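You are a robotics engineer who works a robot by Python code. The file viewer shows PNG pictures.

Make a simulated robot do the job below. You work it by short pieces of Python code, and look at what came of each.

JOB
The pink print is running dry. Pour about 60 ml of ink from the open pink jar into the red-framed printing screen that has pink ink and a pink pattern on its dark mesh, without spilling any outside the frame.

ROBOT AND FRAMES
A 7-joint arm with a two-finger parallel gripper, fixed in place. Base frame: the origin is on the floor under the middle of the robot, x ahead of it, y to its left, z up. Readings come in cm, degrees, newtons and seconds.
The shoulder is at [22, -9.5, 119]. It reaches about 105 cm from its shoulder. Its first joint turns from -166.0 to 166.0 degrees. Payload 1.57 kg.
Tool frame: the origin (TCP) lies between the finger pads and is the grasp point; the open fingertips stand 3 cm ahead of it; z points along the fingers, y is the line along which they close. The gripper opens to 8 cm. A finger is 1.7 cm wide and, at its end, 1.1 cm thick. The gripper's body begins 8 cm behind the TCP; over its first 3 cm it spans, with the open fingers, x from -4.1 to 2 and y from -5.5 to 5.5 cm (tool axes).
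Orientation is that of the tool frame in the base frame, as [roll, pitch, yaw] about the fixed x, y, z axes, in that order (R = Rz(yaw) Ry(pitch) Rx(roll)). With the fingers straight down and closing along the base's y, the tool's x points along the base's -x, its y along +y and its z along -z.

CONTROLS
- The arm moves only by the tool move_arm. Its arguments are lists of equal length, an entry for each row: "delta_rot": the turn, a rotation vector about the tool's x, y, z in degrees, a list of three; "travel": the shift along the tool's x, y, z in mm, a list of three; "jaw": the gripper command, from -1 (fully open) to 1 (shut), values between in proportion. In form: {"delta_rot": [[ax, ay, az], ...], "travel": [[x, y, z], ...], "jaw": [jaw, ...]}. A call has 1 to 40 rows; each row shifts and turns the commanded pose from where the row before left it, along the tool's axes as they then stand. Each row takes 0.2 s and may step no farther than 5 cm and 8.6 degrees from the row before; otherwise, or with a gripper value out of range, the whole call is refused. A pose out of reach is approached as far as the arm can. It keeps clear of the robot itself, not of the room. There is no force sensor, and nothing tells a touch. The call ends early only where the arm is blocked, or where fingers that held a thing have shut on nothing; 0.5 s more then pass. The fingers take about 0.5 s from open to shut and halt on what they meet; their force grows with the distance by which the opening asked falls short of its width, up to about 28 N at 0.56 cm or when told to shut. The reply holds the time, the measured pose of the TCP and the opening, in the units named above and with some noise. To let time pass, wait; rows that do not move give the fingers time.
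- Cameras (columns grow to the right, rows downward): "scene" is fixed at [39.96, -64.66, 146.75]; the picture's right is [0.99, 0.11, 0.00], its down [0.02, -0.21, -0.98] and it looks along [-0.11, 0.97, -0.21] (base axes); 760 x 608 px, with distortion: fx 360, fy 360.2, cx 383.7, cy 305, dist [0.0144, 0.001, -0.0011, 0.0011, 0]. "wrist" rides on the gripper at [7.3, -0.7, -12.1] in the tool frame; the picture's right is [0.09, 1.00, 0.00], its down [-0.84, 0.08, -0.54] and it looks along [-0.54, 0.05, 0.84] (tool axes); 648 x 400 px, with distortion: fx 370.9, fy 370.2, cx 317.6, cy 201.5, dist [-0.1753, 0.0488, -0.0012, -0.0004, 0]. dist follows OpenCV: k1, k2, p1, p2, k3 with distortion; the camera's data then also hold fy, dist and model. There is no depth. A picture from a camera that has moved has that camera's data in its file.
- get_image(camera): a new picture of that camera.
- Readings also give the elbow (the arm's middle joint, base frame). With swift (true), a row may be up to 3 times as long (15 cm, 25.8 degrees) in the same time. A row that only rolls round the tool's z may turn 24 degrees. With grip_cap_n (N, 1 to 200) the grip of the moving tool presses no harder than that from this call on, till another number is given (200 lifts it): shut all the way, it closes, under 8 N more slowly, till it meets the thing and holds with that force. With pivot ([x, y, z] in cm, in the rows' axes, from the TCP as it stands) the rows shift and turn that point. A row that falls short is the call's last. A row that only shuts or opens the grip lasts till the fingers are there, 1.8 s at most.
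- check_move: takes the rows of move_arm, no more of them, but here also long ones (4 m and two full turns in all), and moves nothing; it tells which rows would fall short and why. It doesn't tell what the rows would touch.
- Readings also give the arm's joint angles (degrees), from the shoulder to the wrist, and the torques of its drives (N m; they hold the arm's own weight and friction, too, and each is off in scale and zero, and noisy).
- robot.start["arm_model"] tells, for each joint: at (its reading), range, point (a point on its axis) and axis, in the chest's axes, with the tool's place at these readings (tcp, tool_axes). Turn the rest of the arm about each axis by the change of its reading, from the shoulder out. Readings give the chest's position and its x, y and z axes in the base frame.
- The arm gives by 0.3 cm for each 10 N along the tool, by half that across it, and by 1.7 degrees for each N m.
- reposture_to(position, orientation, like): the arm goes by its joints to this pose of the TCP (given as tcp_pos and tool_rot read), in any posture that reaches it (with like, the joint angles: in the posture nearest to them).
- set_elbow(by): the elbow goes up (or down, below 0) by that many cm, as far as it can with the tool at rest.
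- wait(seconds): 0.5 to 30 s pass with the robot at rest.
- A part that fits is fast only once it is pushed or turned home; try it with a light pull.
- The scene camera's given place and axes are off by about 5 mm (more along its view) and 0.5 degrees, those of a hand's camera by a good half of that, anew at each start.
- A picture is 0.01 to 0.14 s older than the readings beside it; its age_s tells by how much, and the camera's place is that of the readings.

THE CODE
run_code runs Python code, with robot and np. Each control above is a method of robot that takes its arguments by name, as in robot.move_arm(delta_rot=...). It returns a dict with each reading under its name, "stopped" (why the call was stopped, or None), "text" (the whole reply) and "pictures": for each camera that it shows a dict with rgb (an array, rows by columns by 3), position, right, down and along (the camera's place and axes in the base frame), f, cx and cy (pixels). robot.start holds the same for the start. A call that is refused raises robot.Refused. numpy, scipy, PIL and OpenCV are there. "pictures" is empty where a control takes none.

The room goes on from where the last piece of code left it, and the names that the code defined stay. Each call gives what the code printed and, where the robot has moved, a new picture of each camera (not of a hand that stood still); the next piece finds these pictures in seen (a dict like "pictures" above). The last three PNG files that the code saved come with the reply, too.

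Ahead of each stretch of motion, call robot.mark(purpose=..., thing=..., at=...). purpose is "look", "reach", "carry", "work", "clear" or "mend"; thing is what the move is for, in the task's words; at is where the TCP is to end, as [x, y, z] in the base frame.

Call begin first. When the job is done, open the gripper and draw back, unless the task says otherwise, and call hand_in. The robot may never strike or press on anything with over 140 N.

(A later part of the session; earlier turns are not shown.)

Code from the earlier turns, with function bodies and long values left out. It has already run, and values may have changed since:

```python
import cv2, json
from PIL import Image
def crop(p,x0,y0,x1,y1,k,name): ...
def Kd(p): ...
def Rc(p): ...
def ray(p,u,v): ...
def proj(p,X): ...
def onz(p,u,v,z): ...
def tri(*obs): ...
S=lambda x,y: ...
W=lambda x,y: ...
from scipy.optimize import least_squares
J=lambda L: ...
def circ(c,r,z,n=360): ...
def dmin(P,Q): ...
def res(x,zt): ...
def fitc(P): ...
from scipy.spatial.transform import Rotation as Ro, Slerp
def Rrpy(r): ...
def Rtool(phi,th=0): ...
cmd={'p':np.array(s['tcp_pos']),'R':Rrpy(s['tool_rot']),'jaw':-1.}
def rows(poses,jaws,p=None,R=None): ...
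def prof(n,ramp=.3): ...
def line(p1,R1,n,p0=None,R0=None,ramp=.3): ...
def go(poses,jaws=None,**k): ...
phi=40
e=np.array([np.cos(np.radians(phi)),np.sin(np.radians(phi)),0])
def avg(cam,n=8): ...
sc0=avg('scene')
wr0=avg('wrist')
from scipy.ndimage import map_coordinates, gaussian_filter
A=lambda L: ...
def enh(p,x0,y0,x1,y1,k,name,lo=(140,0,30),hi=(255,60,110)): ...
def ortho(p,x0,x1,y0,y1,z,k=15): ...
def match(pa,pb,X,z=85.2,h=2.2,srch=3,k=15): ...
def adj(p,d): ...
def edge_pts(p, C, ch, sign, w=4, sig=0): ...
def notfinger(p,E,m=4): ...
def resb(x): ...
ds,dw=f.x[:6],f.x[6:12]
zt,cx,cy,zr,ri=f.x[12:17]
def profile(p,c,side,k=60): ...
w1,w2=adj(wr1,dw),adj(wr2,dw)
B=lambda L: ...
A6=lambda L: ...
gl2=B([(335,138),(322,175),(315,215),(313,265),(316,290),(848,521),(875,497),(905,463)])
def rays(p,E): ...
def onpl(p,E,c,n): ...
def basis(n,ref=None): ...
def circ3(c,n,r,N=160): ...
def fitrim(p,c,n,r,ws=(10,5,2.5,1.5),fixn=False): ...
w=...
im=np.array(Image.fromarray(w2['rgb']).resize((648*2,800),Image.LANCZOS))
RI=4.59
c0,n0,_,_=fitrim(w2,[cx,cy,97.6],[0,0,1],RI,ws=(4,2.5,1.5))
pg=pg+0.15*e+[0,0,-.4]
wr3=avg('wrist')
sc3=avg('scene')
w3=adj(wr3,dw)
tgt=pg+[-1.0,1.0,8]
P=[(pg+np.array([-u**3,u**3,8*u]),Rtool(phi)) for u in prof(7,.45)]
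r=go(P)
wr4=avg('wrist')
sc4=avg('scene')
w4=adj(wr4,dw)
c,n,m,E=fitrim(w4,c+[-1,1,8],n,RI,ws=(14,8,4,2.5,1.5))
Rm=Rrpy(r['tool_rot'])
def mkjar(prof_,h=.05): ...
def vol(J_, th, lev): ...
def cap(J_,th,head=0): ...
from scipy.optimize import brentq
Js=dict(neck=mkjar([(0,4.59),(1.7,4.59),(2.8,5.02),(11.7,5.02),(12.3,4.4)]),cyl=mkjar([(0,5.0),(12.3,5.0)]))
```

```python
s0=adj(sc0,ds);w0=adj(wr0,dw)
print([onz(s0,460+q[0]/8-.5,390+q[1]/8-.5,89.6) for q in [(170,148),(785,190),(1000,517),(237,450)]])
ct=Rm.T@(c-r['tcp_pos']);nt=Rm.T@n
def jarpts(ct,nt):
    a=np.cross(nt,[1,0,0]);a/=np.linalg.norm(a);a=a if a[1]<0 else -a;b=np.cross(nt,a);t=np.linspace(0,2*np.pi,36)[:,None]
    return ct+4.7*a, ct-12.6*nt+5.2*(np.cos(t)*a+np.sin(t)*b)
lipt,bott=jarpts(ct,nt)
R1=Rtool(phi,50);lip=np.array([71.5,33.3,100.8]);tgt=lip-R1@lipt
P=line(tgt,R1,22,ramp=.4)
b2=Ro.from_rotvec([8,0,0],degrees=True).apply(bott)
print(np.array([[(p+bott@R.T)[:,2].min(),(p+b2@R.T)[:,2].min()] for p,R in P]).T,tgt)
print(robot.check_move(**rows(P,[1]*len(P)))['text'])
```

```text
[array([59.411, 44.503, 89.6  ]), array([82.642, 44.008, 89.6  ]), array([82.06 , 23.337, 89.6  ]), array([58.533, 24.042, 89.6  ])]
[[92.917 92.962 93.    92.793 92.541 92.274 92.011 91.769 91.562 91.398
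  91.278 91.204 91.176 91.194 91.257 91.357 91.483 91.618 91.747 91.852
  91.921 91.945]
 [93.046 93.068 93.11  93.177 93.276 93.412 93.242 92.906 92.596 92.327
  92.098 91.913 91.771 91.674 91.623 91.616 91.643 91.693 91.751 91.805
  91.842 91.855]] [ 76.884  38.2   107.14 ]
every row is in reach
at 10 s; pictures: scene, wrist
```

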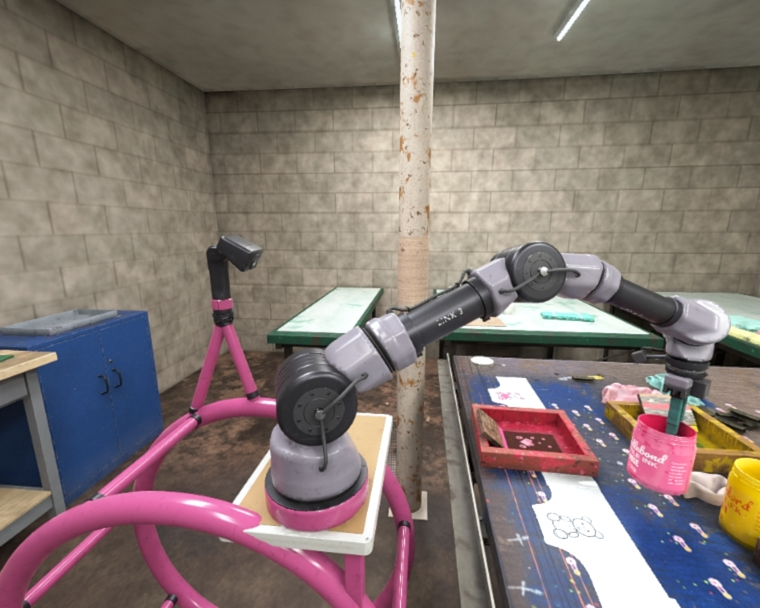

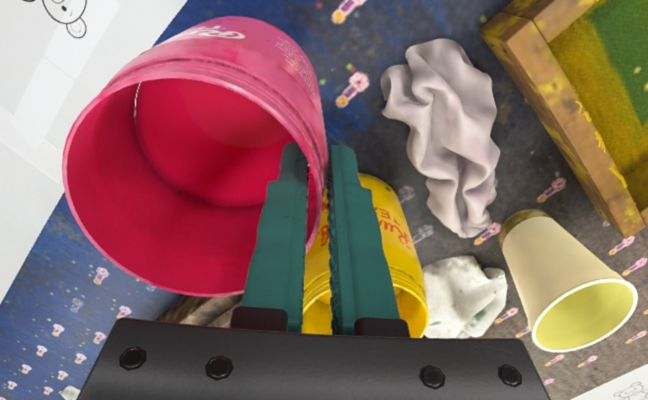

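```python
P=[(p+[0,0,1.5*np.sin(np.pi*u)],R) for (p,R),u in zip(P,prof(22,.4))]
robot.mark(purpose='carry',thing='open pink jar',at=tgt.tolist())
r=go(P)
H=[]
def look(n_=6,save=True):
    global ct,nt,c,n,w,scx
    w=adj(avg('wrist',n_),dw);scx=adj(avg('scene',n_),ds);Rm=Rrpy(r['tool_rot'])
    c,n,m,E=fitrim(w,r['tcp_pos']+Rm@ct,Rm@nt,RI,ws=(14,8,4,2.5,1.5))
    ct=Rm.T@(c-r['tcp_pos']);nt=Rm.T@n;th=np.degrees(np.arccos(n[2]))
    dn=np.array([0,0,-1.])+n*n[2];dn/=np.linalg.norm(dn)
    print('tilt %.2f'%th,'az %.1f'%np.degrees(np.arctan2(-n[1],-n[0])),'in-hand',ct,np.degrees(nt[:2]),'fit',round(m,4),len(E),'lip',c+RI*dn,'corner',c-12.6*n+5.2*dn)
    H.append(dict(w=w,s=scx,c=c,n=n,th=th,r=r))
    if save:
        crop(w,20,20,360,330,3.6,'a.png');enh(w,20,20,360,330,3.6,'b.png');crop(scx,460,340,620,485,7,'c.png')
look()
```

```text
time_s: 15.1
tcp_pos: [76.69, 38.16, 107.18]
tool_rot: [130.2, 0.1, 130.0]
opening: 0.72
joint angles: [-31.9, 38.3, 12.6, 107.2, 28.6, -18.9, 66.9]
joint torques: [-1.76, -28.84, 3.67, -9.53, -0.05, -1.41, 0.07]
elbow: [46.96, 6.88, 150.55]
joints allow a turn about the tool's z of: [180.0, -360.0]
chest position: [22.15, -0.02, 118.97]
chest axes: [[1.0, 0.0, -0.0011], [0.0, 1.0, -0.0004], [0.0011, 0.0004, 1.0]]
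err [-0.194 -0.04   0.04 ] [ 0.2   -0.064 -0.076]
tilt 42.30 az 39.5 in-hand [-0.268 -4.485 -1.635] [0.288 7.484] fit 0.005 108 lip [ 71.069  33.13  101.721] corner [77.268 38.233 91.991]
at 16 s; pictures: scene, wrist, a.png, b.png, c.png
```

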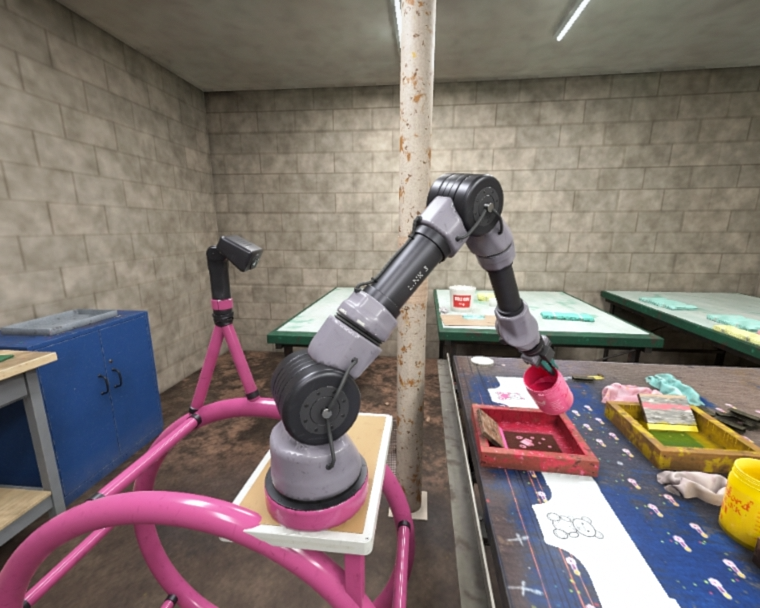

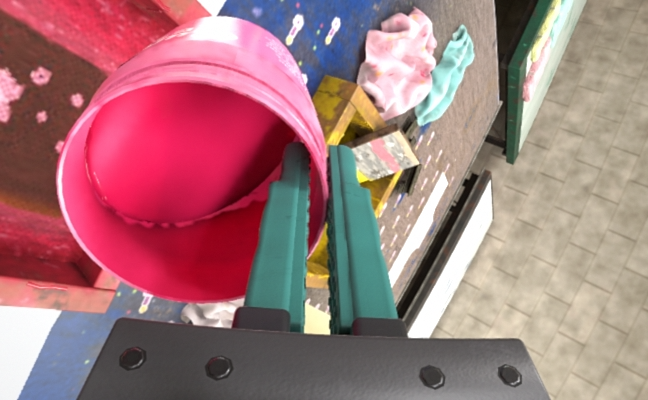

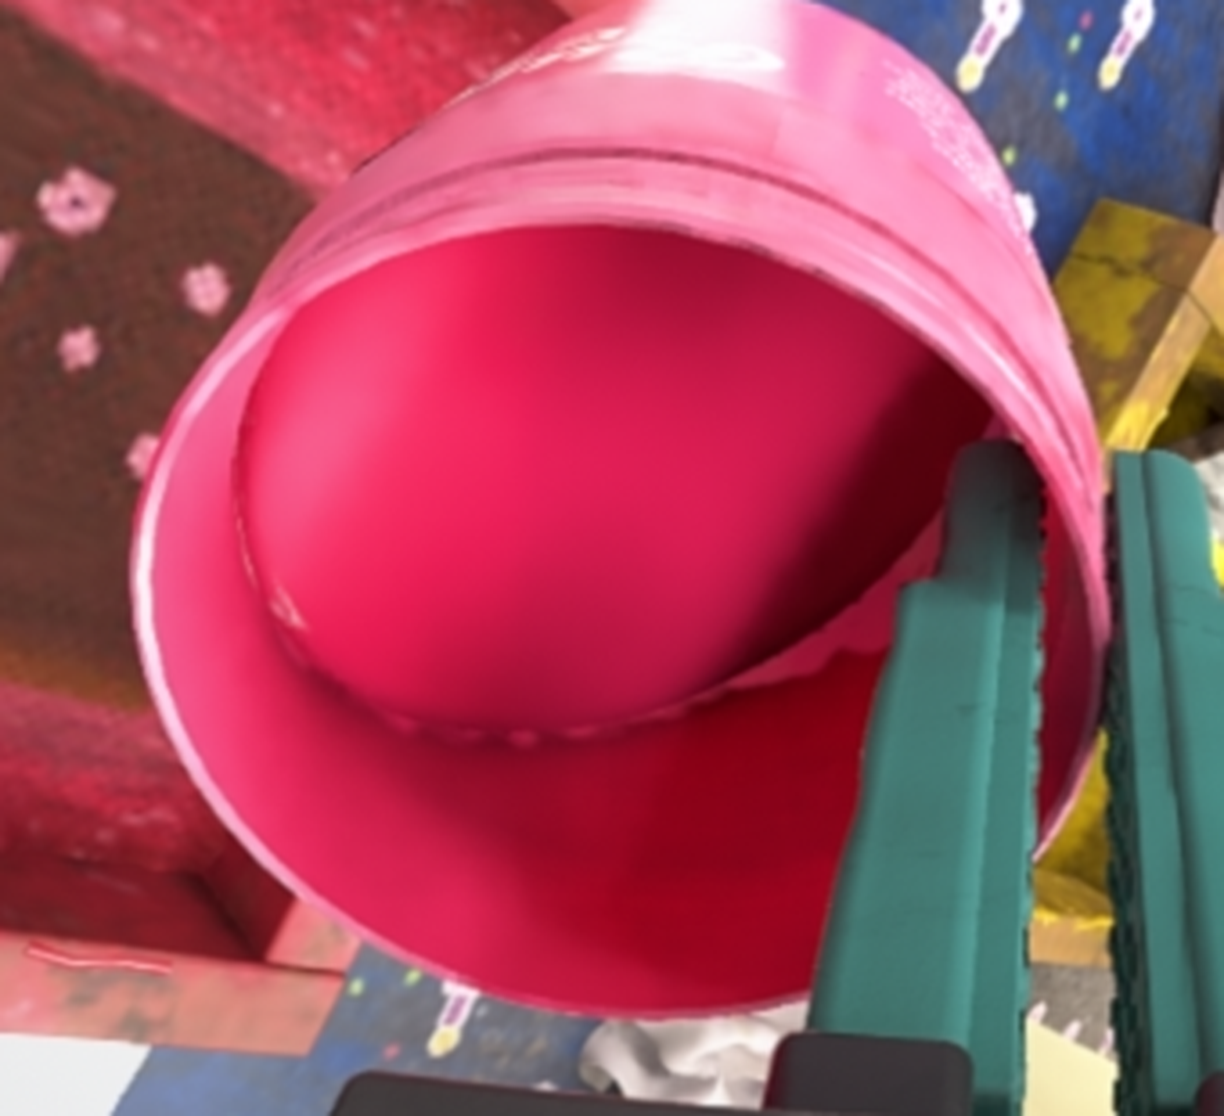

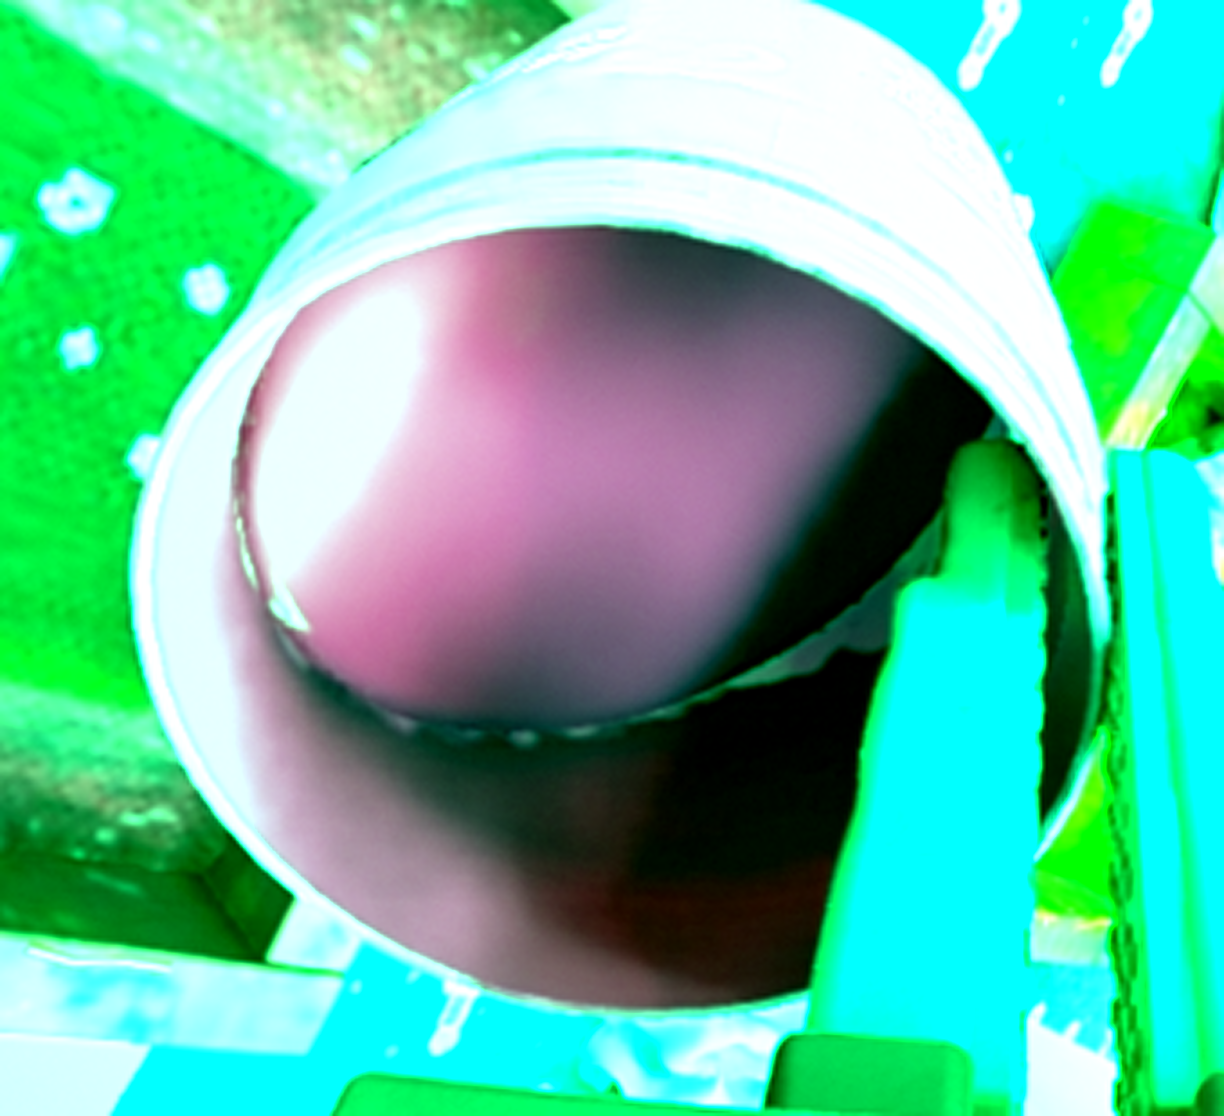

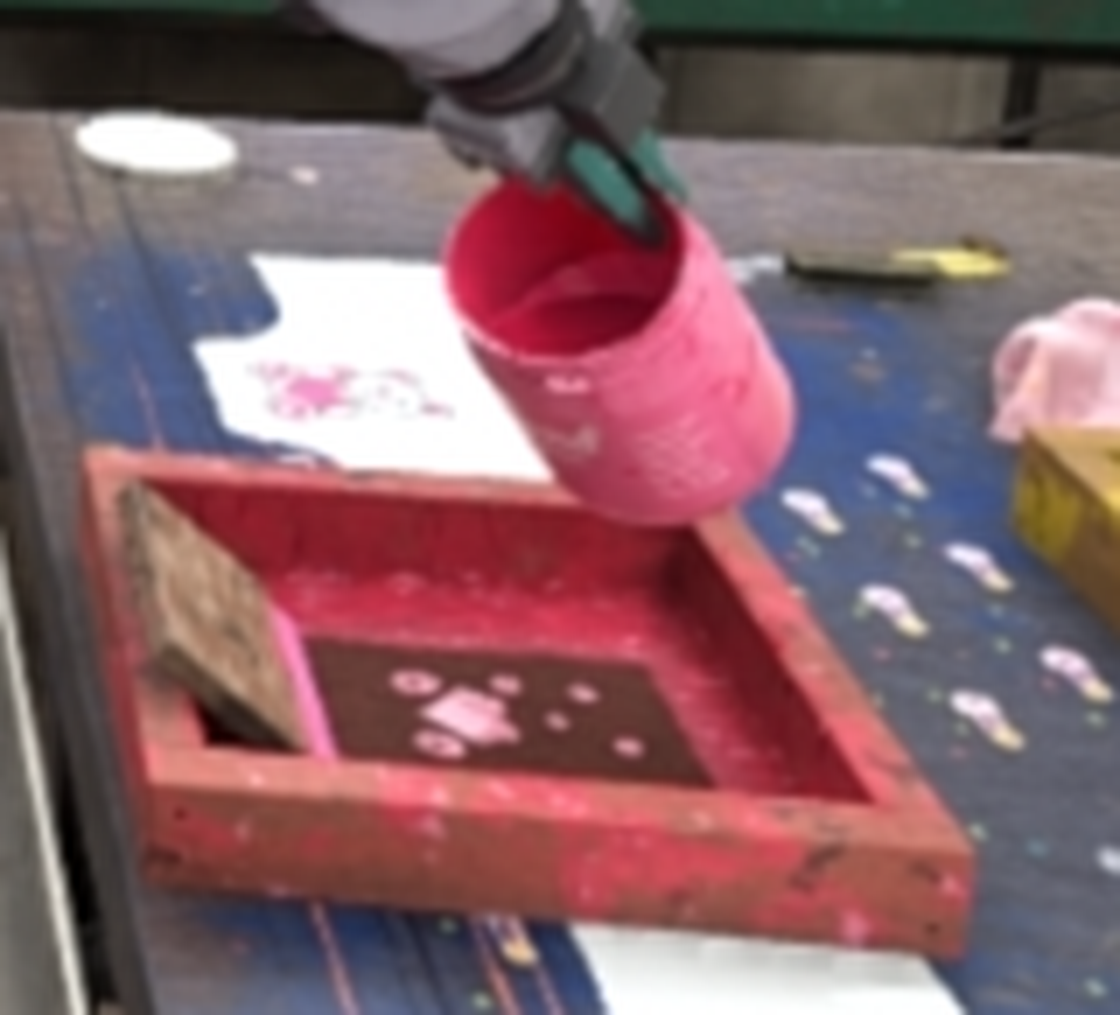

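```python
Cc=lambda L:np.array([(20+x/3.6-.5,20+y/3.6-.5) for x,y in L])
ol5=Cc([(292,318),(262,365),(240,420),(233,480),(238,545),(262,608),(300,668),(350,705),(410,727),(470,735),(540,734),(610,725),(680,703),(740,675),(800,642),(850,606),(900,560),(940,515),(992,418)])
def hitwall(w,E,c,n,J_):
    out=[];o=w['position']
    for d in rays(w,E):
        t0=((c-o)@n)/(d@n);t=t0+np.arange(0,20,.005);X=o+t[:,None]*d;dep=-(X-c)@n;rad=np.linalg.norm(X-c+dep[:,None]*n,axis=1)
        i=np.argmax((rad>np.interp(dep,J_[0],J_[1]))&(dep>.05)|(dep>J_[0][-1]));out.append(np.r_[X[i]-c,dep[i]])
    return np.array(out)
for Rb in (4.8,4.9,5.02,5.1):
    J_=mkjar([(0,4.59),(1.7,4.59),(2.8,Rb),(11.7,Rb),(12.3,4.4)]);X=hitwall(w,ol5,c,n,J_)
    pl=np.linalg.lstsq(np.c_[X[:,:3]@e,X[:,:3]@np.cross([0,0,1],e),np.ones(len(X))],X[:,2],rcond=None)
    print(Rb,X[:,2].round(2),np.degrees(pl[0][:2]),pl[0][2],pl[1],'V',vol(J_,H[-1]['th'],np.median(X[:,2])))
    X0=hitwall(w2,gl2,c0,n0,J_);print('   upright',X0[:,2].round(2),vol(J_,0,np.median(X0[:,2])))
print(X[:,3])
for lev in (-5.3,-5.5,-5.7):
    X=onpl(w,ol5,c+[0,0,lev],np.array([0,0,1.]))-c;dep=-X@n;print(lev,np.c_[dep,np.linalg.norm(X+dep[:,None]*n,axis=1)].T.round(2))
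```

```text
4.8 [-5.24 -4.99 -4.52 -4.75 -4.85 -5.02 -5.03 -5.08 -5.14 -5.21 -5.26 -5.24
 -5.26 -5.3  -5.23 -5.18 -5.12 -5.   -5.01] [0.221 3.195] -4.9686570521262885 [0.379] V 386.1168263538305
   upright [-6.98 -7.05 -7.14 -7.15 -7.19 -7.02 -6.97 -6.78] 376.48828907327567
4.9 [-5.77 -5.42 -5.27 -5.24 -5.13 -5.27 -5.22 -5.22 -5.27 -5.33 -5.38 -5.36
 -5.38 -5.42 -5.36 -5.31 -5.27 -5.18 -5.29] [-0.17  -0.655] -5.337793248811194 [0.311] V 384.29292245935704
   upright [-7.39 -7.38 -7.41 -7.39 -7.4  -7.29 -7.28 -7.19] 365.1438998263925
5.02 [-6.31 -5.88 -5.64 -5.6  -5.54 -5.52 -5.4  -5.39 -5.42 -5.48 -5.52 -5.49
 -5.52 -5.56 -5.51 -5.48 -5.46 -5.39 -5.56] [-0.569 -3.702] -5.688699876655917 [0.445] V 377.779575996335
   upright [-7.86 -7.77 -7.73 -7.66 -7.65 -7.59 -7.64 -7.64] 362.51204105282307
5.1 [-6.65 -6.16 -5.88 -5.8  -5.7  -5.66 -5.53 -5.5  -5.52 -5.57 -5.61 -5.59
 -5.62 -5.66 -5.62 -5.59 -5.58 -5.53 -5.6 ] [-0.574 -5.094] -5.893361493823303 [0.633] V 378.5744335206713
   upright [-8.15 -8.01 -7.94 -7.83 -7.82 -7.79 -7.86 -7.93] 353.1144797564093
[ 4.761  3.991  3.471  3.238  3.071  3.089  3.147  3.459  3.971  4.576
  5.339  6.11   7.022  7.898  8.721  9.46  10.251 10.839 11.769]
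-5.3 [[ 3.46  3.17  2.93  2.78  2.7   2.76  2.94  3.27  3.75  4.3   5.    5.78
   6.65  7.45  8.31  9.07  9.86 10.5  11.32]
 [ 4.81  4.87  4.91  4.9   4.91  4.9   4.95  4.96  4.93  4.88  4.84  4.85
   4.83  4.81  4.85  4.89  4.92  4.97  4.91]]
-5.5 [[ 3.65  3.36  3.12  2.97  2.89  2.95  3.12  3.46  3.95  4.5   5.22  6.01
   6.88  7.7   8.57  9.33 10.13 10.79 11.62]
 [ 4.85  4.92  4.97  4.98  5.    5.01  5.09  5.1   5.08  5.04  5.01  5.02
   5.    4.97  5.01  5.03  5.05  5.08  4.98]]
-5.7 [[ 3.85  3.55  3.3   3.15  3.07  3.13  3.31  3.65  4.14  4.7   5.43  6.23
   7.12  7.94  8.83  9.6  10.41 11.08 11.92]
 [ 4.89  4.97  5.04  5.06  5.1   5.12  5.22  5.25  5.24  5.2   5.17  5.2
   5.17  5.13  5.17  5.18  5.18  5.2   5.06]]
at 16 s; pictures: none, as the robot has not moved
```

```python
lipt,bott=jarpts(ct,nt)
def tiltpath(th0,th1,l0,l1,N,ramp=.4):
    out=[]
    for u in prof(N,ramp):
        R=Rtool(phi,th0+(th1-th0)*u);out.append((l0+(l1-l0)*u-R@lipt,R))
    return out
def clear(P):
    o=[]
    for p,R in P:
        X=p+bott@R.T;m=(X[:,0]>81.5)|(X[:,1]>43);o.append((X[:,2].min(),X[m,2].min() if m.any() else 99))
    return np.array(o).T.round(1)
l0=cmd['p']+cmd['R']@lipt;l1=np.array([71.6,33.2,97.7]);thh=64.7
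P=tiltpath(50,thh,l0,l1,12);print(clear(P))
robot.mark(purpose='work',thing='pour ink from the pink jar into the red-framed screen',at=P[-1][0].tolist())
r=go(P);look()
```

```text
[[91.9 91.8 91.7 91.5 91.3 91.1 91.  90.8 90.7 90.5 90.5 90.5]
 [93.8 93.7 93.1 92.9 92.8 92.6 92.  91.8 91.7 91.6 91.1 91.1]]
time_s: 19.2
tcp_pos: [75.83, 37.22, 105.13]
tool_rot: [115.4, 0.2, 130.1]
opening: 0.72
joint angles: [-22.8, 44.6, 23.6, 115.1, 23.5, -50.4, 80.8]
joint torques: [-0.63, -29.02, 5.69, -7.3, -0.48, -1.84, 0.08]
elbow: [51.96, 4.87, 147.17]
joints allow a turn about the tool's z of: [180.0, -360.0]
chest position: [22.16, -0.03, 118.96]
chest axes: [[1.0, 0.0, -0.0012], [0.0, 1.0, -0.0003], [0.0012, 0.0003, 1.0]]
err [-0.149 -0.004  0.123] [ 0.1    0.005 -0.224]
tilt 56.87 az 40.6 in-hand [-0.09  -4.524 -1.737] [-0.56  7.71] fit 0.0066 104 lip [71.307 33.248 97.945] corner [79.061 39.902 90.547]
at 21 s; pictures: scene, wrist, a.png, b.png, c.png
```

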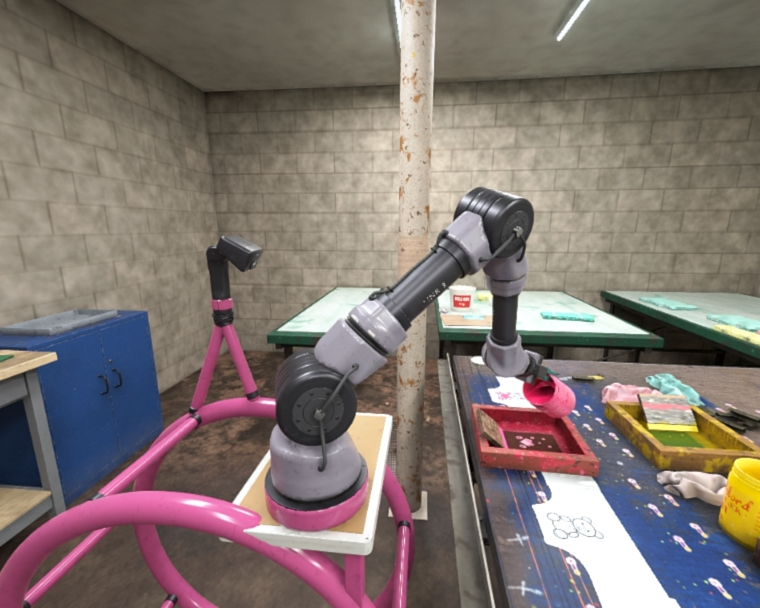

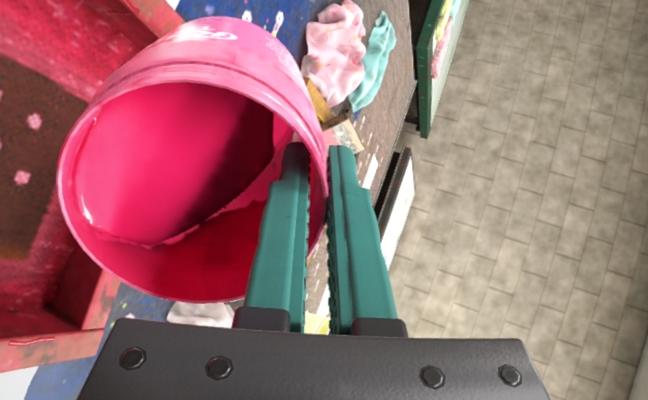

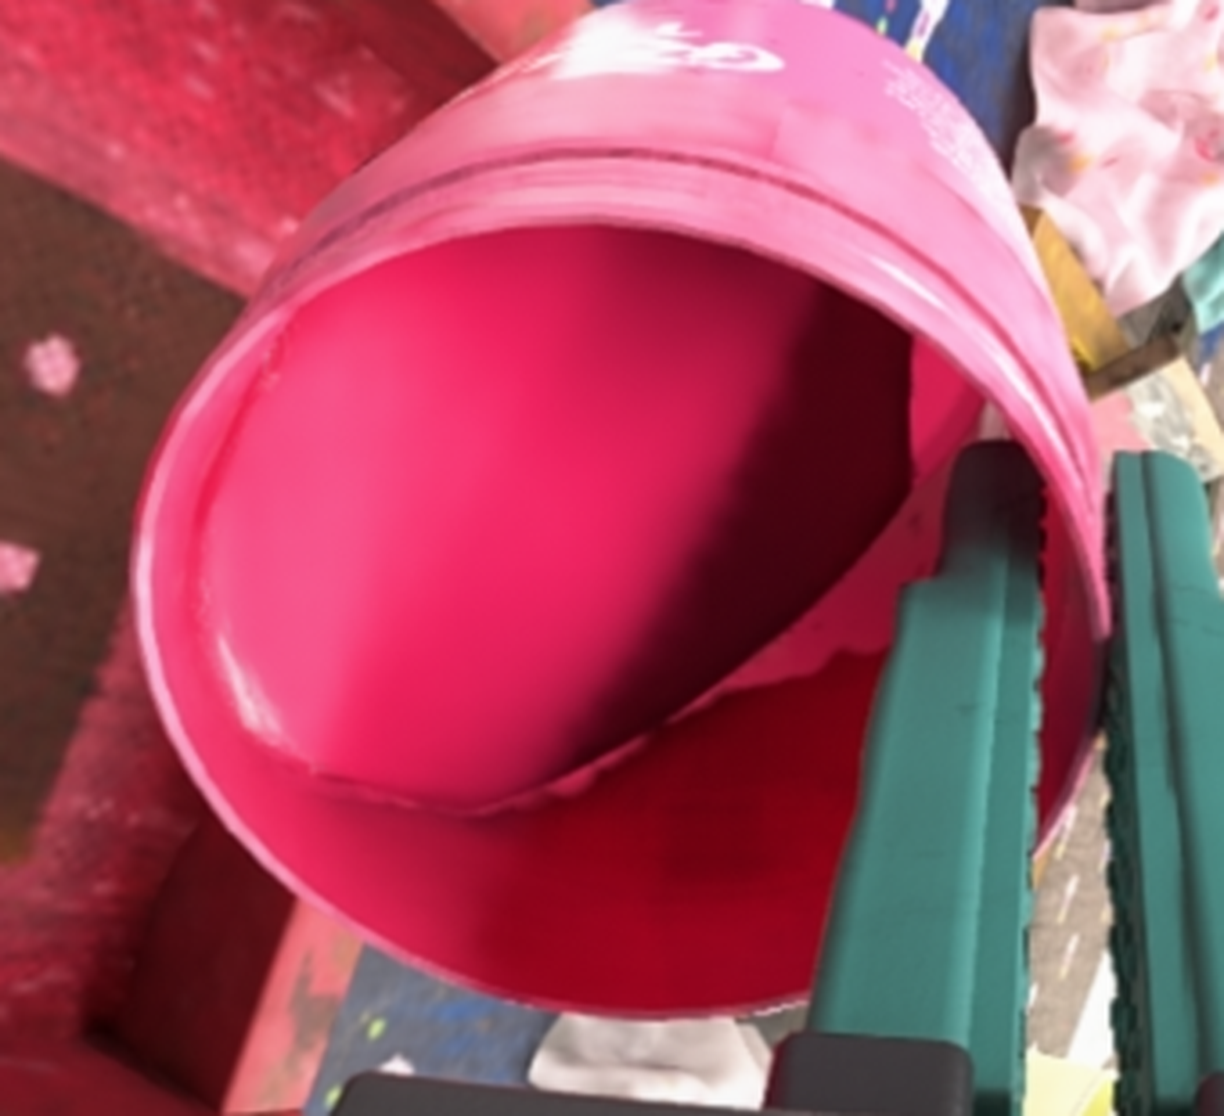

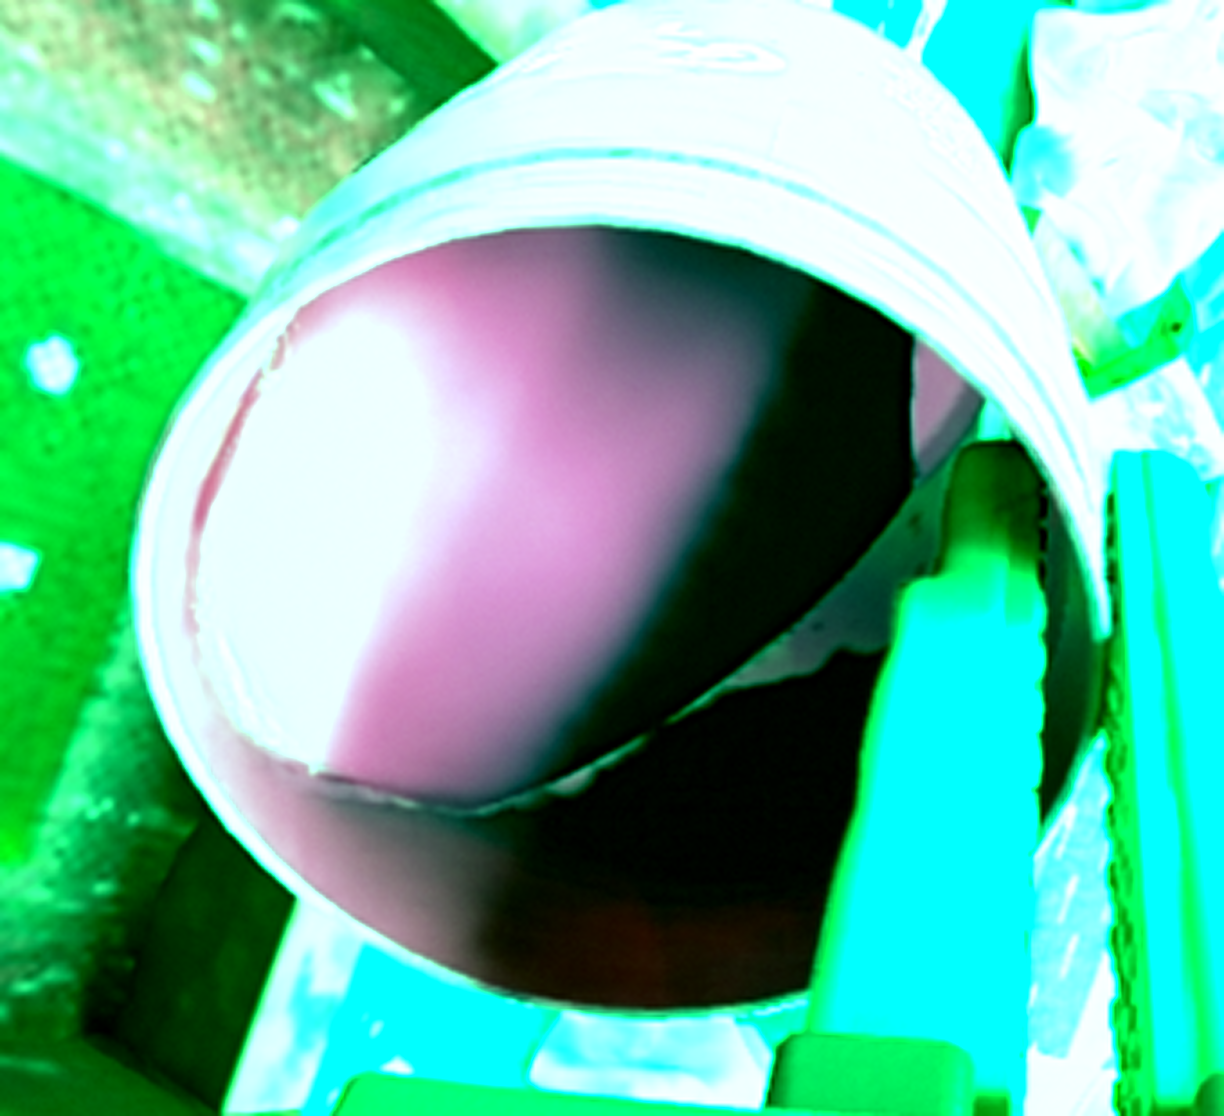

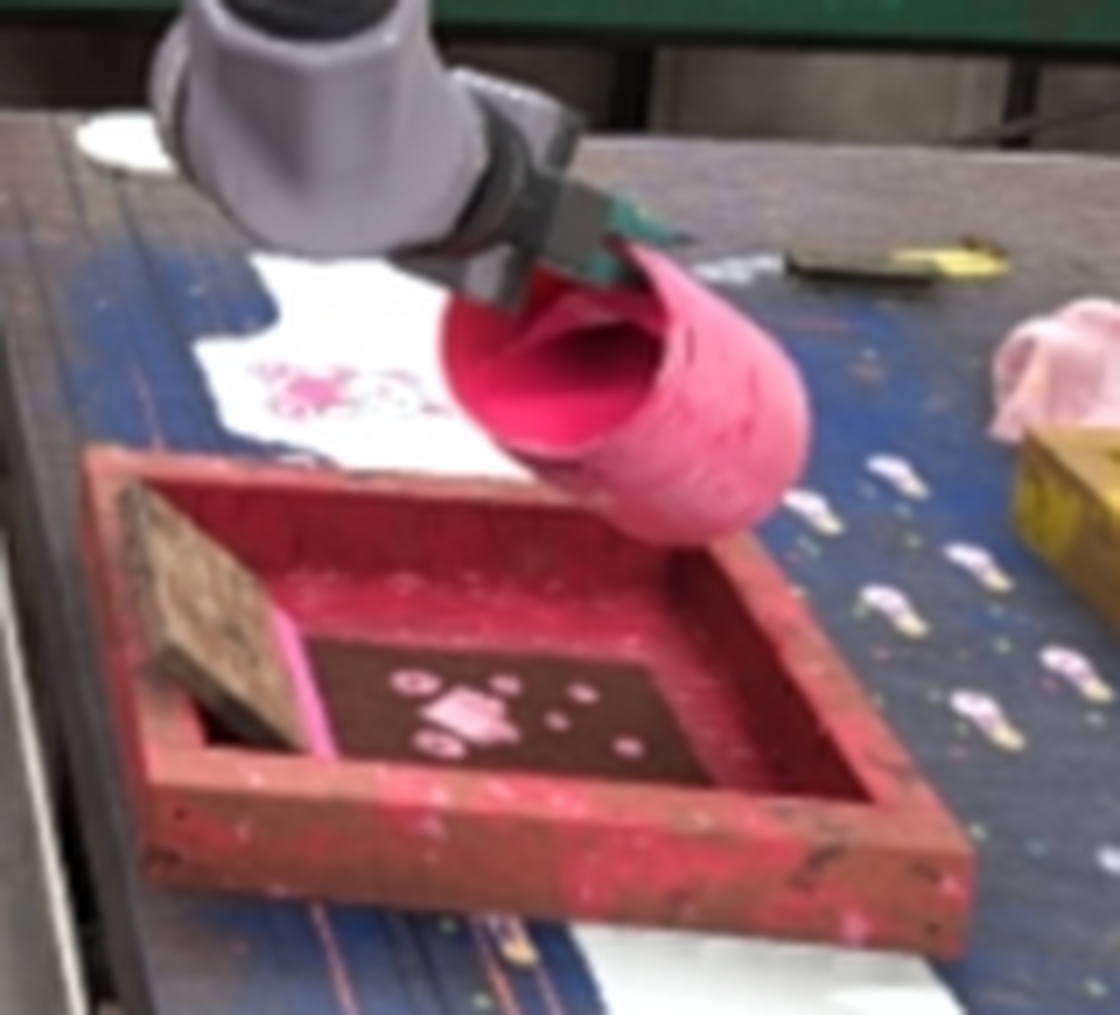

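```python
def fitrim2(p,c,n):
    for w_ in (3,2):
        C=proj(p,circ3(c,n,RI,200));E,st=edge_pts(p,C,lambda f:100*np.log(np.minimum(f[...,1],150)+20),1,w_);E=E[notfinger(p,E,4)&(st>15)];a,b=basis(n)
        def rs(x):
            m=n+x[3]*a+x[4]*b;m/=np.linalg.norm(m);return np.linalg.norm(onpl(p,E,x[:3],m)-x[:3],axis=1)-RI
        f=least_squares(rs,np.r_[c,0,0],loss='cauchy',f_scale=.01);c=f.x[:3];n=n+f.x[3]*a+f.x[4]*b;n/=np.linalg.norm(n)
    return c,n,np.median(abs(f.fun)),len(E)
for h in H:
    h['c'],h['n'],m,k=fitrim2(h['w'],h['c'],h['n']);h['th']=np.degrees(np.arccos(h['n'][2]));Rw=Rc(h['w'])
    print(h['th'],Rw@(h['c']-h['w']['position']),np.degrees(Rw@h['n']),m,k)
print(fitrim2(w2,c0,n0))
ccam=Rw@(h['c']-h['w']['position']);ncam=Rw@h['n']
def inkedge(p):
    f=p.get('fl',p['rgb']).astype(float);img=f[...,0]+2*f[...,2];W_=[];B_=[]
    def scan(a,b):
        t=np.linspace(0,1,int(np.hypot(*(b-a))*5));Q=a+t[:,None]*(b-a);v=map_coordinates(img,[Q[:,1],Q[:,0]],order=1);g=gaussian_filter(np.gradient(v),3);i=np.argmax(g);return Q[i]
    for u,v1 in zip((228,234,240,246,252,258,264),(208,207,205,203,199,198,198)): W_.append(scan(np.array([u,135.]),np.array([u,v1*1.])))
    for v in (116,122,128,134): B_.append(scan(np.array([225.,v]),np.array([277.,v])))
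    return np.array(W_),np.array(B_)
JM=mkjar([(0,4.59),(1.7,4.59),(2.8,4.95),(12.3,4.95)])
def gauge(p,cn=None,J_=None,verbose=False):
    J_=JM if J_ is None else J_
    Rw=Rc(p);c,n=(p['position']+Rw.T@ccam,Rw.T@ncam) if cn is None else cn;th=np.degrees(np.arccos(n[2]));W_,B_=inkedge(p)
    a=hitwall(p,W_,c,n,J_);b=hitwall(p,B_,c,n,J_)
    if verbose: print(W_.T,B_.T,a[:,2:].T,b[:,2:].T,sep='\n')
    la,lb=np.median(a[:,2]),np.median(b[:,2])
    return np.array([th,vol(J_,th,la),vol(J_,th,lb),la+RI*np.sin(np.radians(th))])
for h in H: print(gauge(h['w'],verbose=True))
h=H[-1]
print(hitwall(h['w'],Cc([(915,483),(950,445),(983,398)]),h['c'],h['n'],mkjar([(0,4.59),(1.7,4.59),(2.8,4.95),(14,4.95)])))
print(hitwall(h['w'],Cc([(290,325),(240,410),(195,520),(188,600),(205,690),(250,745),(320,775),(400,797),(470,807),(540,785),(620,745),(700,697)]),h['c'],h['n'],JM)[:,2:].T)
```

```text
42.00351763222145 [-4.369  0.357 12.84 ] [  7.593  31.341 -47.359] 0.004802300094966405 173
57.26464681699155 [-4.282  0.397 12.688] [  7.052  31.996 -47.003] 0.008673069428919433 163
(array([92.026,  9.702, 97.496]), array([0.001, 0.004, 1.   ]), np.float64(0.004219299726038628), 175)
[[228.    234.    240.    246.    252.    258.    264.   ]
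 [205.393 202.187 198.782 195.177 190.774 186.764 180.344]]
[[277.    232.228 233.834 231.023]
 [116.    122.    128.    134.   ]]
[[-5.421 -5.407 -5.381 -5.336 -5.329 -5.245 -5.334]
 [ 7.633  7.923  8.205  8.469  8.787  9.011  9.471]]
[[-6.842 -8.8   -8.738 -8.874]
 [12.278 12.277 12.276 12.278]]
[ 42.483 389.797  90.714  -2.236]
[[228.    234.    240.    246.    252.    258.    264.   ]
 [202.585 197.774 192.564 187.755 181.345 174.927 167.904]]
[[272.985 272.583 272.583 272.181]
 [116.    122.    128.    134.   ]]
[[-4.026 -4.007 -3.992 -3.925 -3.94  -3.925 -3.918]
 [ 7.932  8.41   8.912  9.344  9.937 10.496 11.09 ]]
[[-4.097 -4.11  -4.104 -4.118]
 [12.276 12.275 12.279 12.279]]
[ 57.265 391.225 371.364  -0.079]
[[11.633  4.949 -4.02  12.307]
 [11.697  5.864 -3.65  12.65 ]
 [11.485  6.87  -3.254 12.852]]
[[-6.002 -5.549 -4.224 -4.234 -4.169 -4.159 -4.183 -4.229 -4.126 -4.088
  -4.094 -4.043]
 [ 4.21   3.016  1.006  0.754  0.59   0.821  1.43   2.28   2.992  3.973
   5.345  6.841]]
at 21 s; pictures: none, as the robot has not moved
```

```python
G0=gauge(H[-1]['w']);wref=H[-1]['w'];sref=H[-1]['s']
l0=l1;l1=np.array([71.6,33.2,97.0]);P=tiltpath(thh,thh+5.3,l0,l1,9);thh+=5.3;print(clear(P))
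robot.mark(purpose='work',thing='pour ink from the pink jar into the red-framed screen',at=P[-1][0].tolist())
r=go(P)
def rd(p,t=None):
    g=gauge(adj(p,dw));print(t,'tilt %.2f poured wall %.1f bottom %.1f head %.2f'%(g[0],G0[1]-g[1],G0[2]-g[2],g[3]));return G0[1]-g[1],G0[2]-g[2]
fr=[]
for i in range(5):
    p=robot.get_image(camera='wrist')['pictures']['wrist'];fr.append(p);rd(p,r['time_s'])
    if i<4: r=robot.wait(seconds=1)
ps=robot.get_image(camera='scene')['pictures']['scene']
crop(p,0,20,360,330,3.4,'a.png');crop(ps,460,340,620,485,7,'c.png')
```

```text
[[90.5 90.5 90.5 90.6 90.6 90.7 90.7 90.7 90.7]
 [91.1 91.1 91.2 91.2 91.3 91.3 91.4 91.4 91.4]]
time_s: 22.8
tcp_pos: [75.29, 36.73, 104.85]
tool_rot: [109.9, -0.1, 130.0]
opening: 0.72
joint angles: [-21.3, 46.7, 25.0, 117.3, 22.9, -60.9, 85.3]
joint torques: [-1.51, -28.44, 6.01, -6.41, -0.66, -2.06, 0.09]
elbow: [53.41, 4.44, 146.15]
joints allow a turn about the tool's z of: [180.0, -360.0]
chest position: [22.16, -0.04, 118.97]
chest axes: [[1.0, 0.0, -0.0012], [0.0, 1.0, -0.0002], [0.0012, 0.0002, 1.0]]
err [-0.153 -0.044  0.026] [-0.1    0.034  0.094]
22.8 tilt 62.72 poured wall 6.3 bottom 3.9 head 0.61
24.0 tilt 62.72 poured wall 13.1 bottom 3.5 head 0.55
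25.1 tilt 62.72 poured wall 16.3 bottom 4.5 head 0.53
26.3 tilt 62.72 poured wall 17.8 bottom 6.6 head 0.52
27.5 tilt 62.72 poured wall 23.9 bottom 8.6 head 0.46
at 28 s; pictures: scene, wrist, a.png, c.png
```

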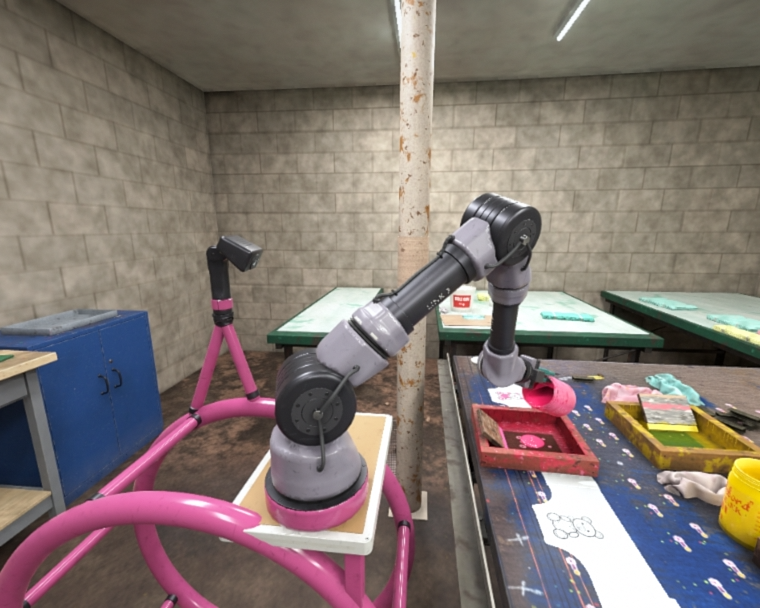

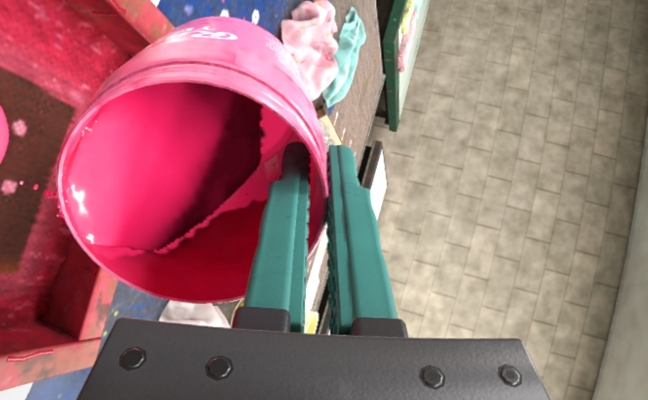

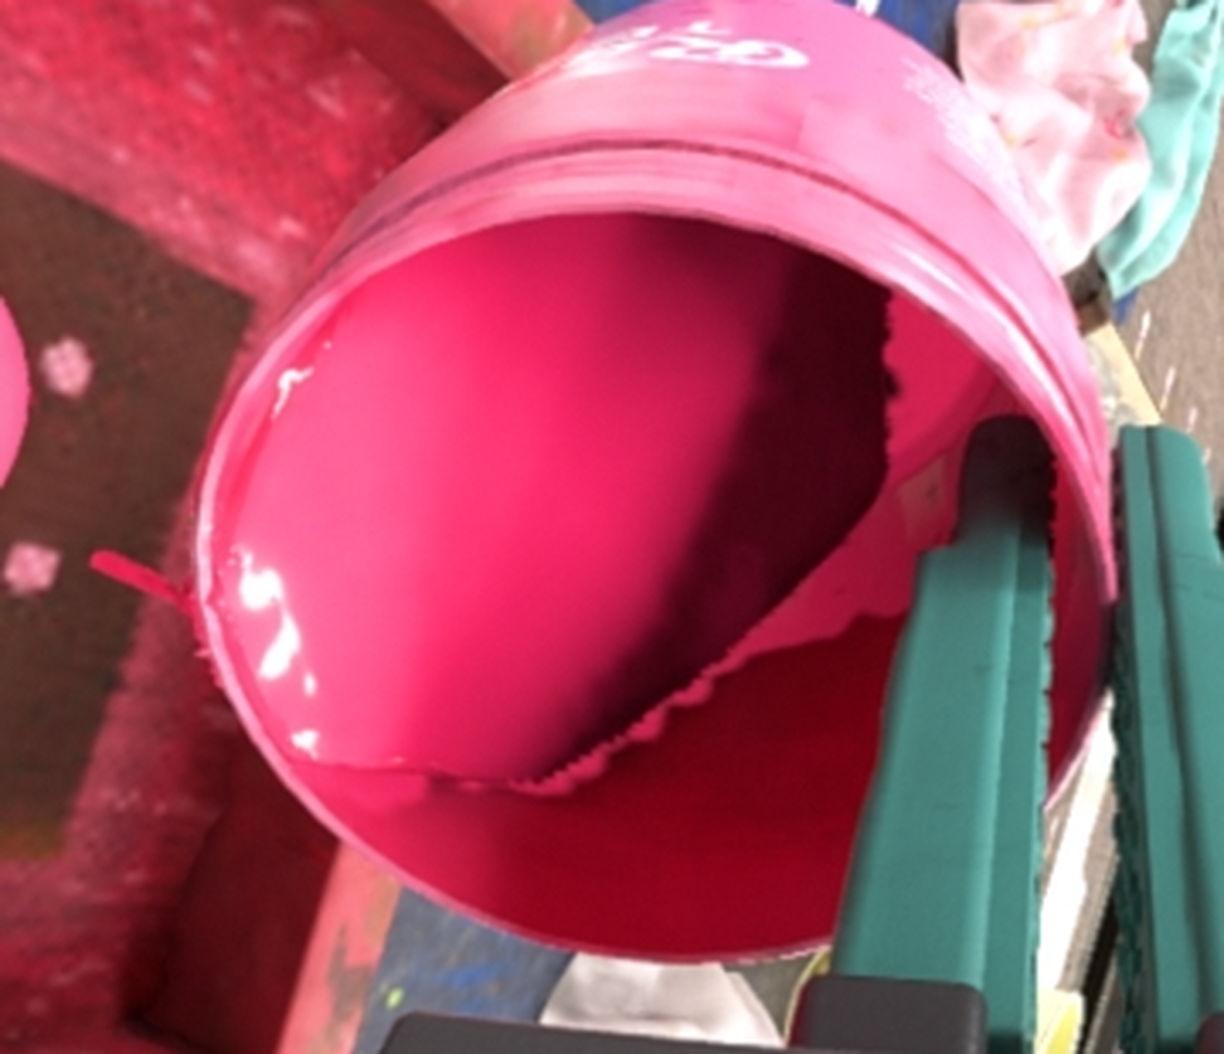

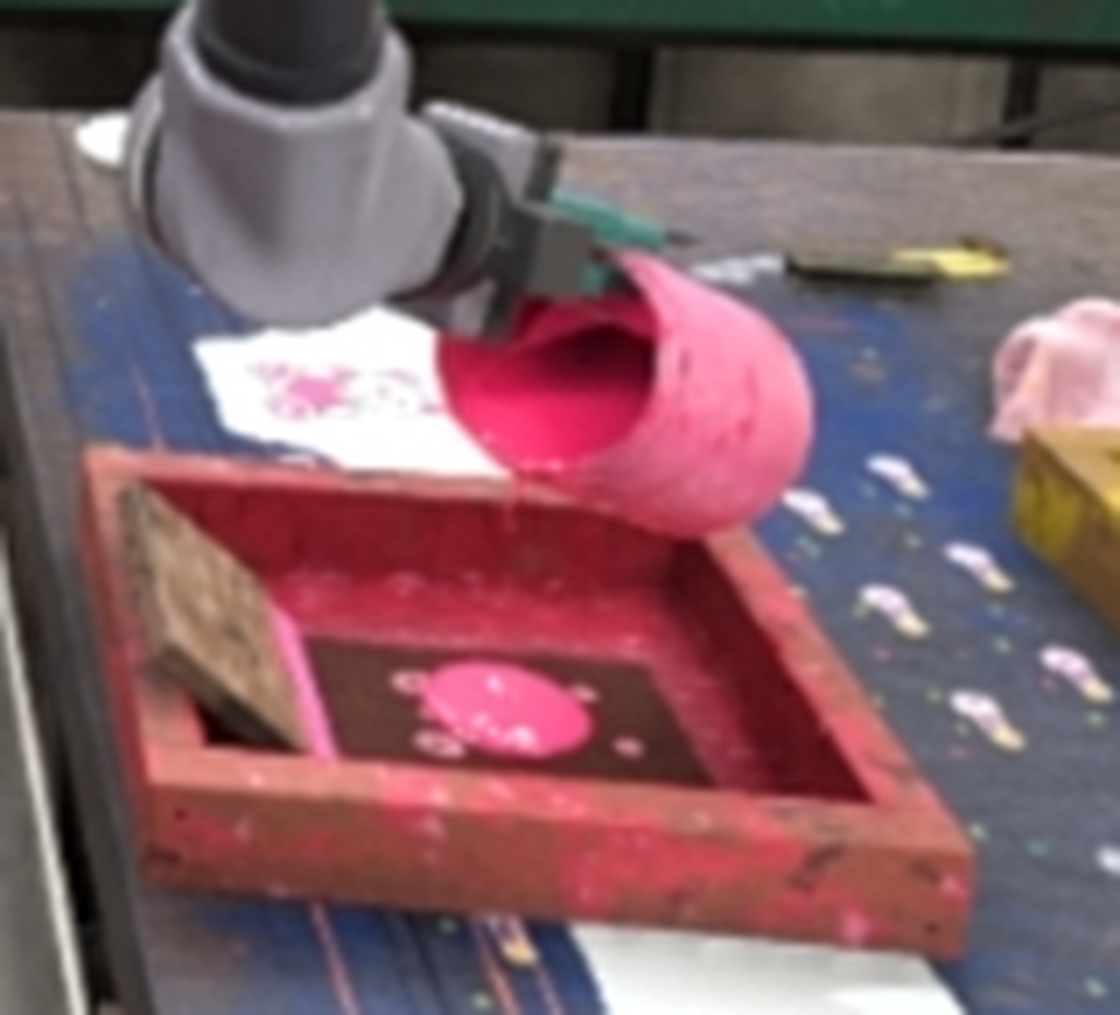

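```python
def inkedge(p):
    f=p.get('fl',p['rgb']).astype(float);img=f[...,0]+2*f[...,2];W_=[];B_=[]
    def scan(a,b):
        t=np.linspace(0,1,int(np.hypot(*(b-a))*8));Q=a+t[:,None]*(b-a);v=map_coordinates(img,[Q[:,1],Q[:,0]],order=1);g=gaussian_filter(np.gradient(v),6);i=np.argmax(g);return Q[i]
    for u in range(206,248,2): W_.append(scan(np.array([u,150.]),np.array([u,222.])))
    for v in range(116,146,2): B_.append(scan(np.array([225.,v]),np.array([277.,v])))
    return np.array(W_),np.array(B_)
G0=gauge(wref,verbose=True);print(G0)
for p in fr: rd(p)
def puddle(ps,name=None):
    o=ortho(adj(ps,ds),58,85,24,46,85.6,20).astype(float);m=((o[...,0]>195)&(o[...,2]>95)).astype(np.uint8);m=cv2.morphologyEx(m,cv2.MORPH_OPEN,cv2.getStructuringElement(cv2.MORPH_ELLIPSE,(55,55)))
    k,l,st,ce=cv2.connectedComponentsWithStats(m);i=1+np.argmax(st[1:,4])
    if name: Image.fromarray(np.hstack([o,o*(l==i)[...,None]]).astype(np.uint8)).save(name)
    return st[i,4]/400,st[i,2]/20,st[i,3]/20,58+ce[i,0]/20,46-ce[i,1]/20
print(np.array(puddle(ps)))
rd(seen['wrist']);print(np.array(puddle(seen['scene'])))
r=robot.wait(seconds=.5)
p=robot.get_image(camera='wrist')['pictures']['wrist'];ps=robot.get_image(camera='scene')['pictures']['scene'];fr.append(p)
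rd(p,r['time_s']);print(np.array(puddle(ps,'b.png')));gauge(adj(p,dw),verbose=True)
crop(p,0,20,360,330,3.4,'a.png')
Image.fromarray(np.vstack([np.hstack([cv2.resize(q['rgb'][90:260,150:300],None,fx=3,fy=3,interpolation=cv2.INTER_CUBIC) for q in L]) for L in ([wref]+fr[:2],fr[3:6])])).save('c.png')
```

```text
[[206.    208.    210.    212.    214.    216.    218.    220.    222.
  224.    226.    228.    230.    232.    234.    236.    238.    240.
  242.    244.    246.   ]
 [217.993 216.866 215.489 214.111 212.859 211.357 209.854 208.351 207.099
  205.722 204.094 202.591 200.713 199.085 197.833 195.955 194.953 192.699
  191.322 189.318 187.69 ]]
[[272.99  272.74  272.614 272.614 272.74  272.74  272.614 272.364 272.239
  272.239 272.239 272.364 272.364 272.364 272.489]
 [116.    118.    120.    122.    124.    126.    128.    130.    132.
  134.    136.    138.    140.    142.    144.   ]]
[[-4.079 -4.067 -4.068 -4.066 -4.058 -4.06  -4.062 -4.063 -4.043 -4.031
  -4.033 -4.026 -4.04  -4.034 -4.002 -4.011 -3.955 -3.983 -3.949 -3.953
  -3.928]
 [ 6.308  6.435  6.585  6.731  6.869  7.026  7.185  7.343  7.471  7.613
   7.779  7.932  8.124  8.284  8.401  8.591  8.671  8.897  9.018  9.207
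   9.349]]
[[-4.097 -4.109 -4.112 -4.108 -4.099 -4.097 -4.102 -4.113 -4.117 -4.114
  -4.111 -4.1   -4.099 -4.095 -4.086]
 [12.276 12.28  12.278 12.275 12.277 12.278 12.279 12.28  12.279 12.279
  12.278 12.276 12.278 12.276 12.277]]
[ 57.265 379.974 371.95   -0.173]
None tilt 62.72 poured wall 1.8 bottom 3.1 head 0.55
None tilt 62.72 poured wall 6.6 bottom 3.0 head 0.51
None tilt 62.72 poured wall 10.8 bottom 2.9 head 0.48
None tilt 62.72 poured wall 13.6 bottom 3.5 head 0.46
None tilt 62.72 poured wall 15.0 bottom 10.6 head 0.45
[32.242  6.4    6.45  72.467 34.324]
None tilt 62.73 poured wall 15.7 bottom 10.1 head 0.44
[32.54   6.4    6.5   72.459 34.319]
32.1 tilt 62.73 poured wall 17.2 bottom 28.7 head 0.43
[46.58   7.65   7.8   72.275 34.207]
[[206.    208.    210.    212.    214.    216.    218.    220.    222.
  224.    226.    228.    230.    232.    234.    236.    238.    240.
  242.    244.    246.   ]
 [215.363 215.363 214.863 210.48  208.226 208.226 204.97  204.595 202.466
  201.59  198.835 197.958 195.704 194.452 192.073 189.819 187.69  186.063
  183.809 181.805 180.428]]
[[257.954 257.829 257.954 257.829 257.829 257.829 257.829 257.453 257.453
  257.704 257.704 257.704 257.704 257.829 257.704]
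 [116.    118.    120.    122.    124.    126.    128.    130.    132.
  134.    136.    138.    140.    142.    144.   ]]
[[-3.751 -3.666 -3.604 -3.748 -3.779 -3.684 -3.767 -3.688 -3.705 -3.65
  -3.7   -3.639 -3.656 -3.613 -3.636 -3.648 -3.651 -3.619 -3.625 -3.613
  -3.558]
 [ 6.553  6.577  6.645  7.085  7.327  7.34   7.684  7.73   7.958  8.053
   8.35   8.438  8.68   8.807  9.065  9.306  9.533  9.694  9.933 10.139
  10.263]]
[[-3.806 -3.814 -3.806 -3.814 -3.813 -3.814 -3.814 -3.836 -3.836 -3.821
  -3.821 -3.821 -3.822 -3.814 -3.822]
 [12.276 12.279 12.277 12.279 12.276 12.278 12.279 12.279 12.279 12.278
  12.277 12.275 12.278 12.275 12.277]]
at 32 s; pictures: scene, wrist, b.png, a.png, c.png
```

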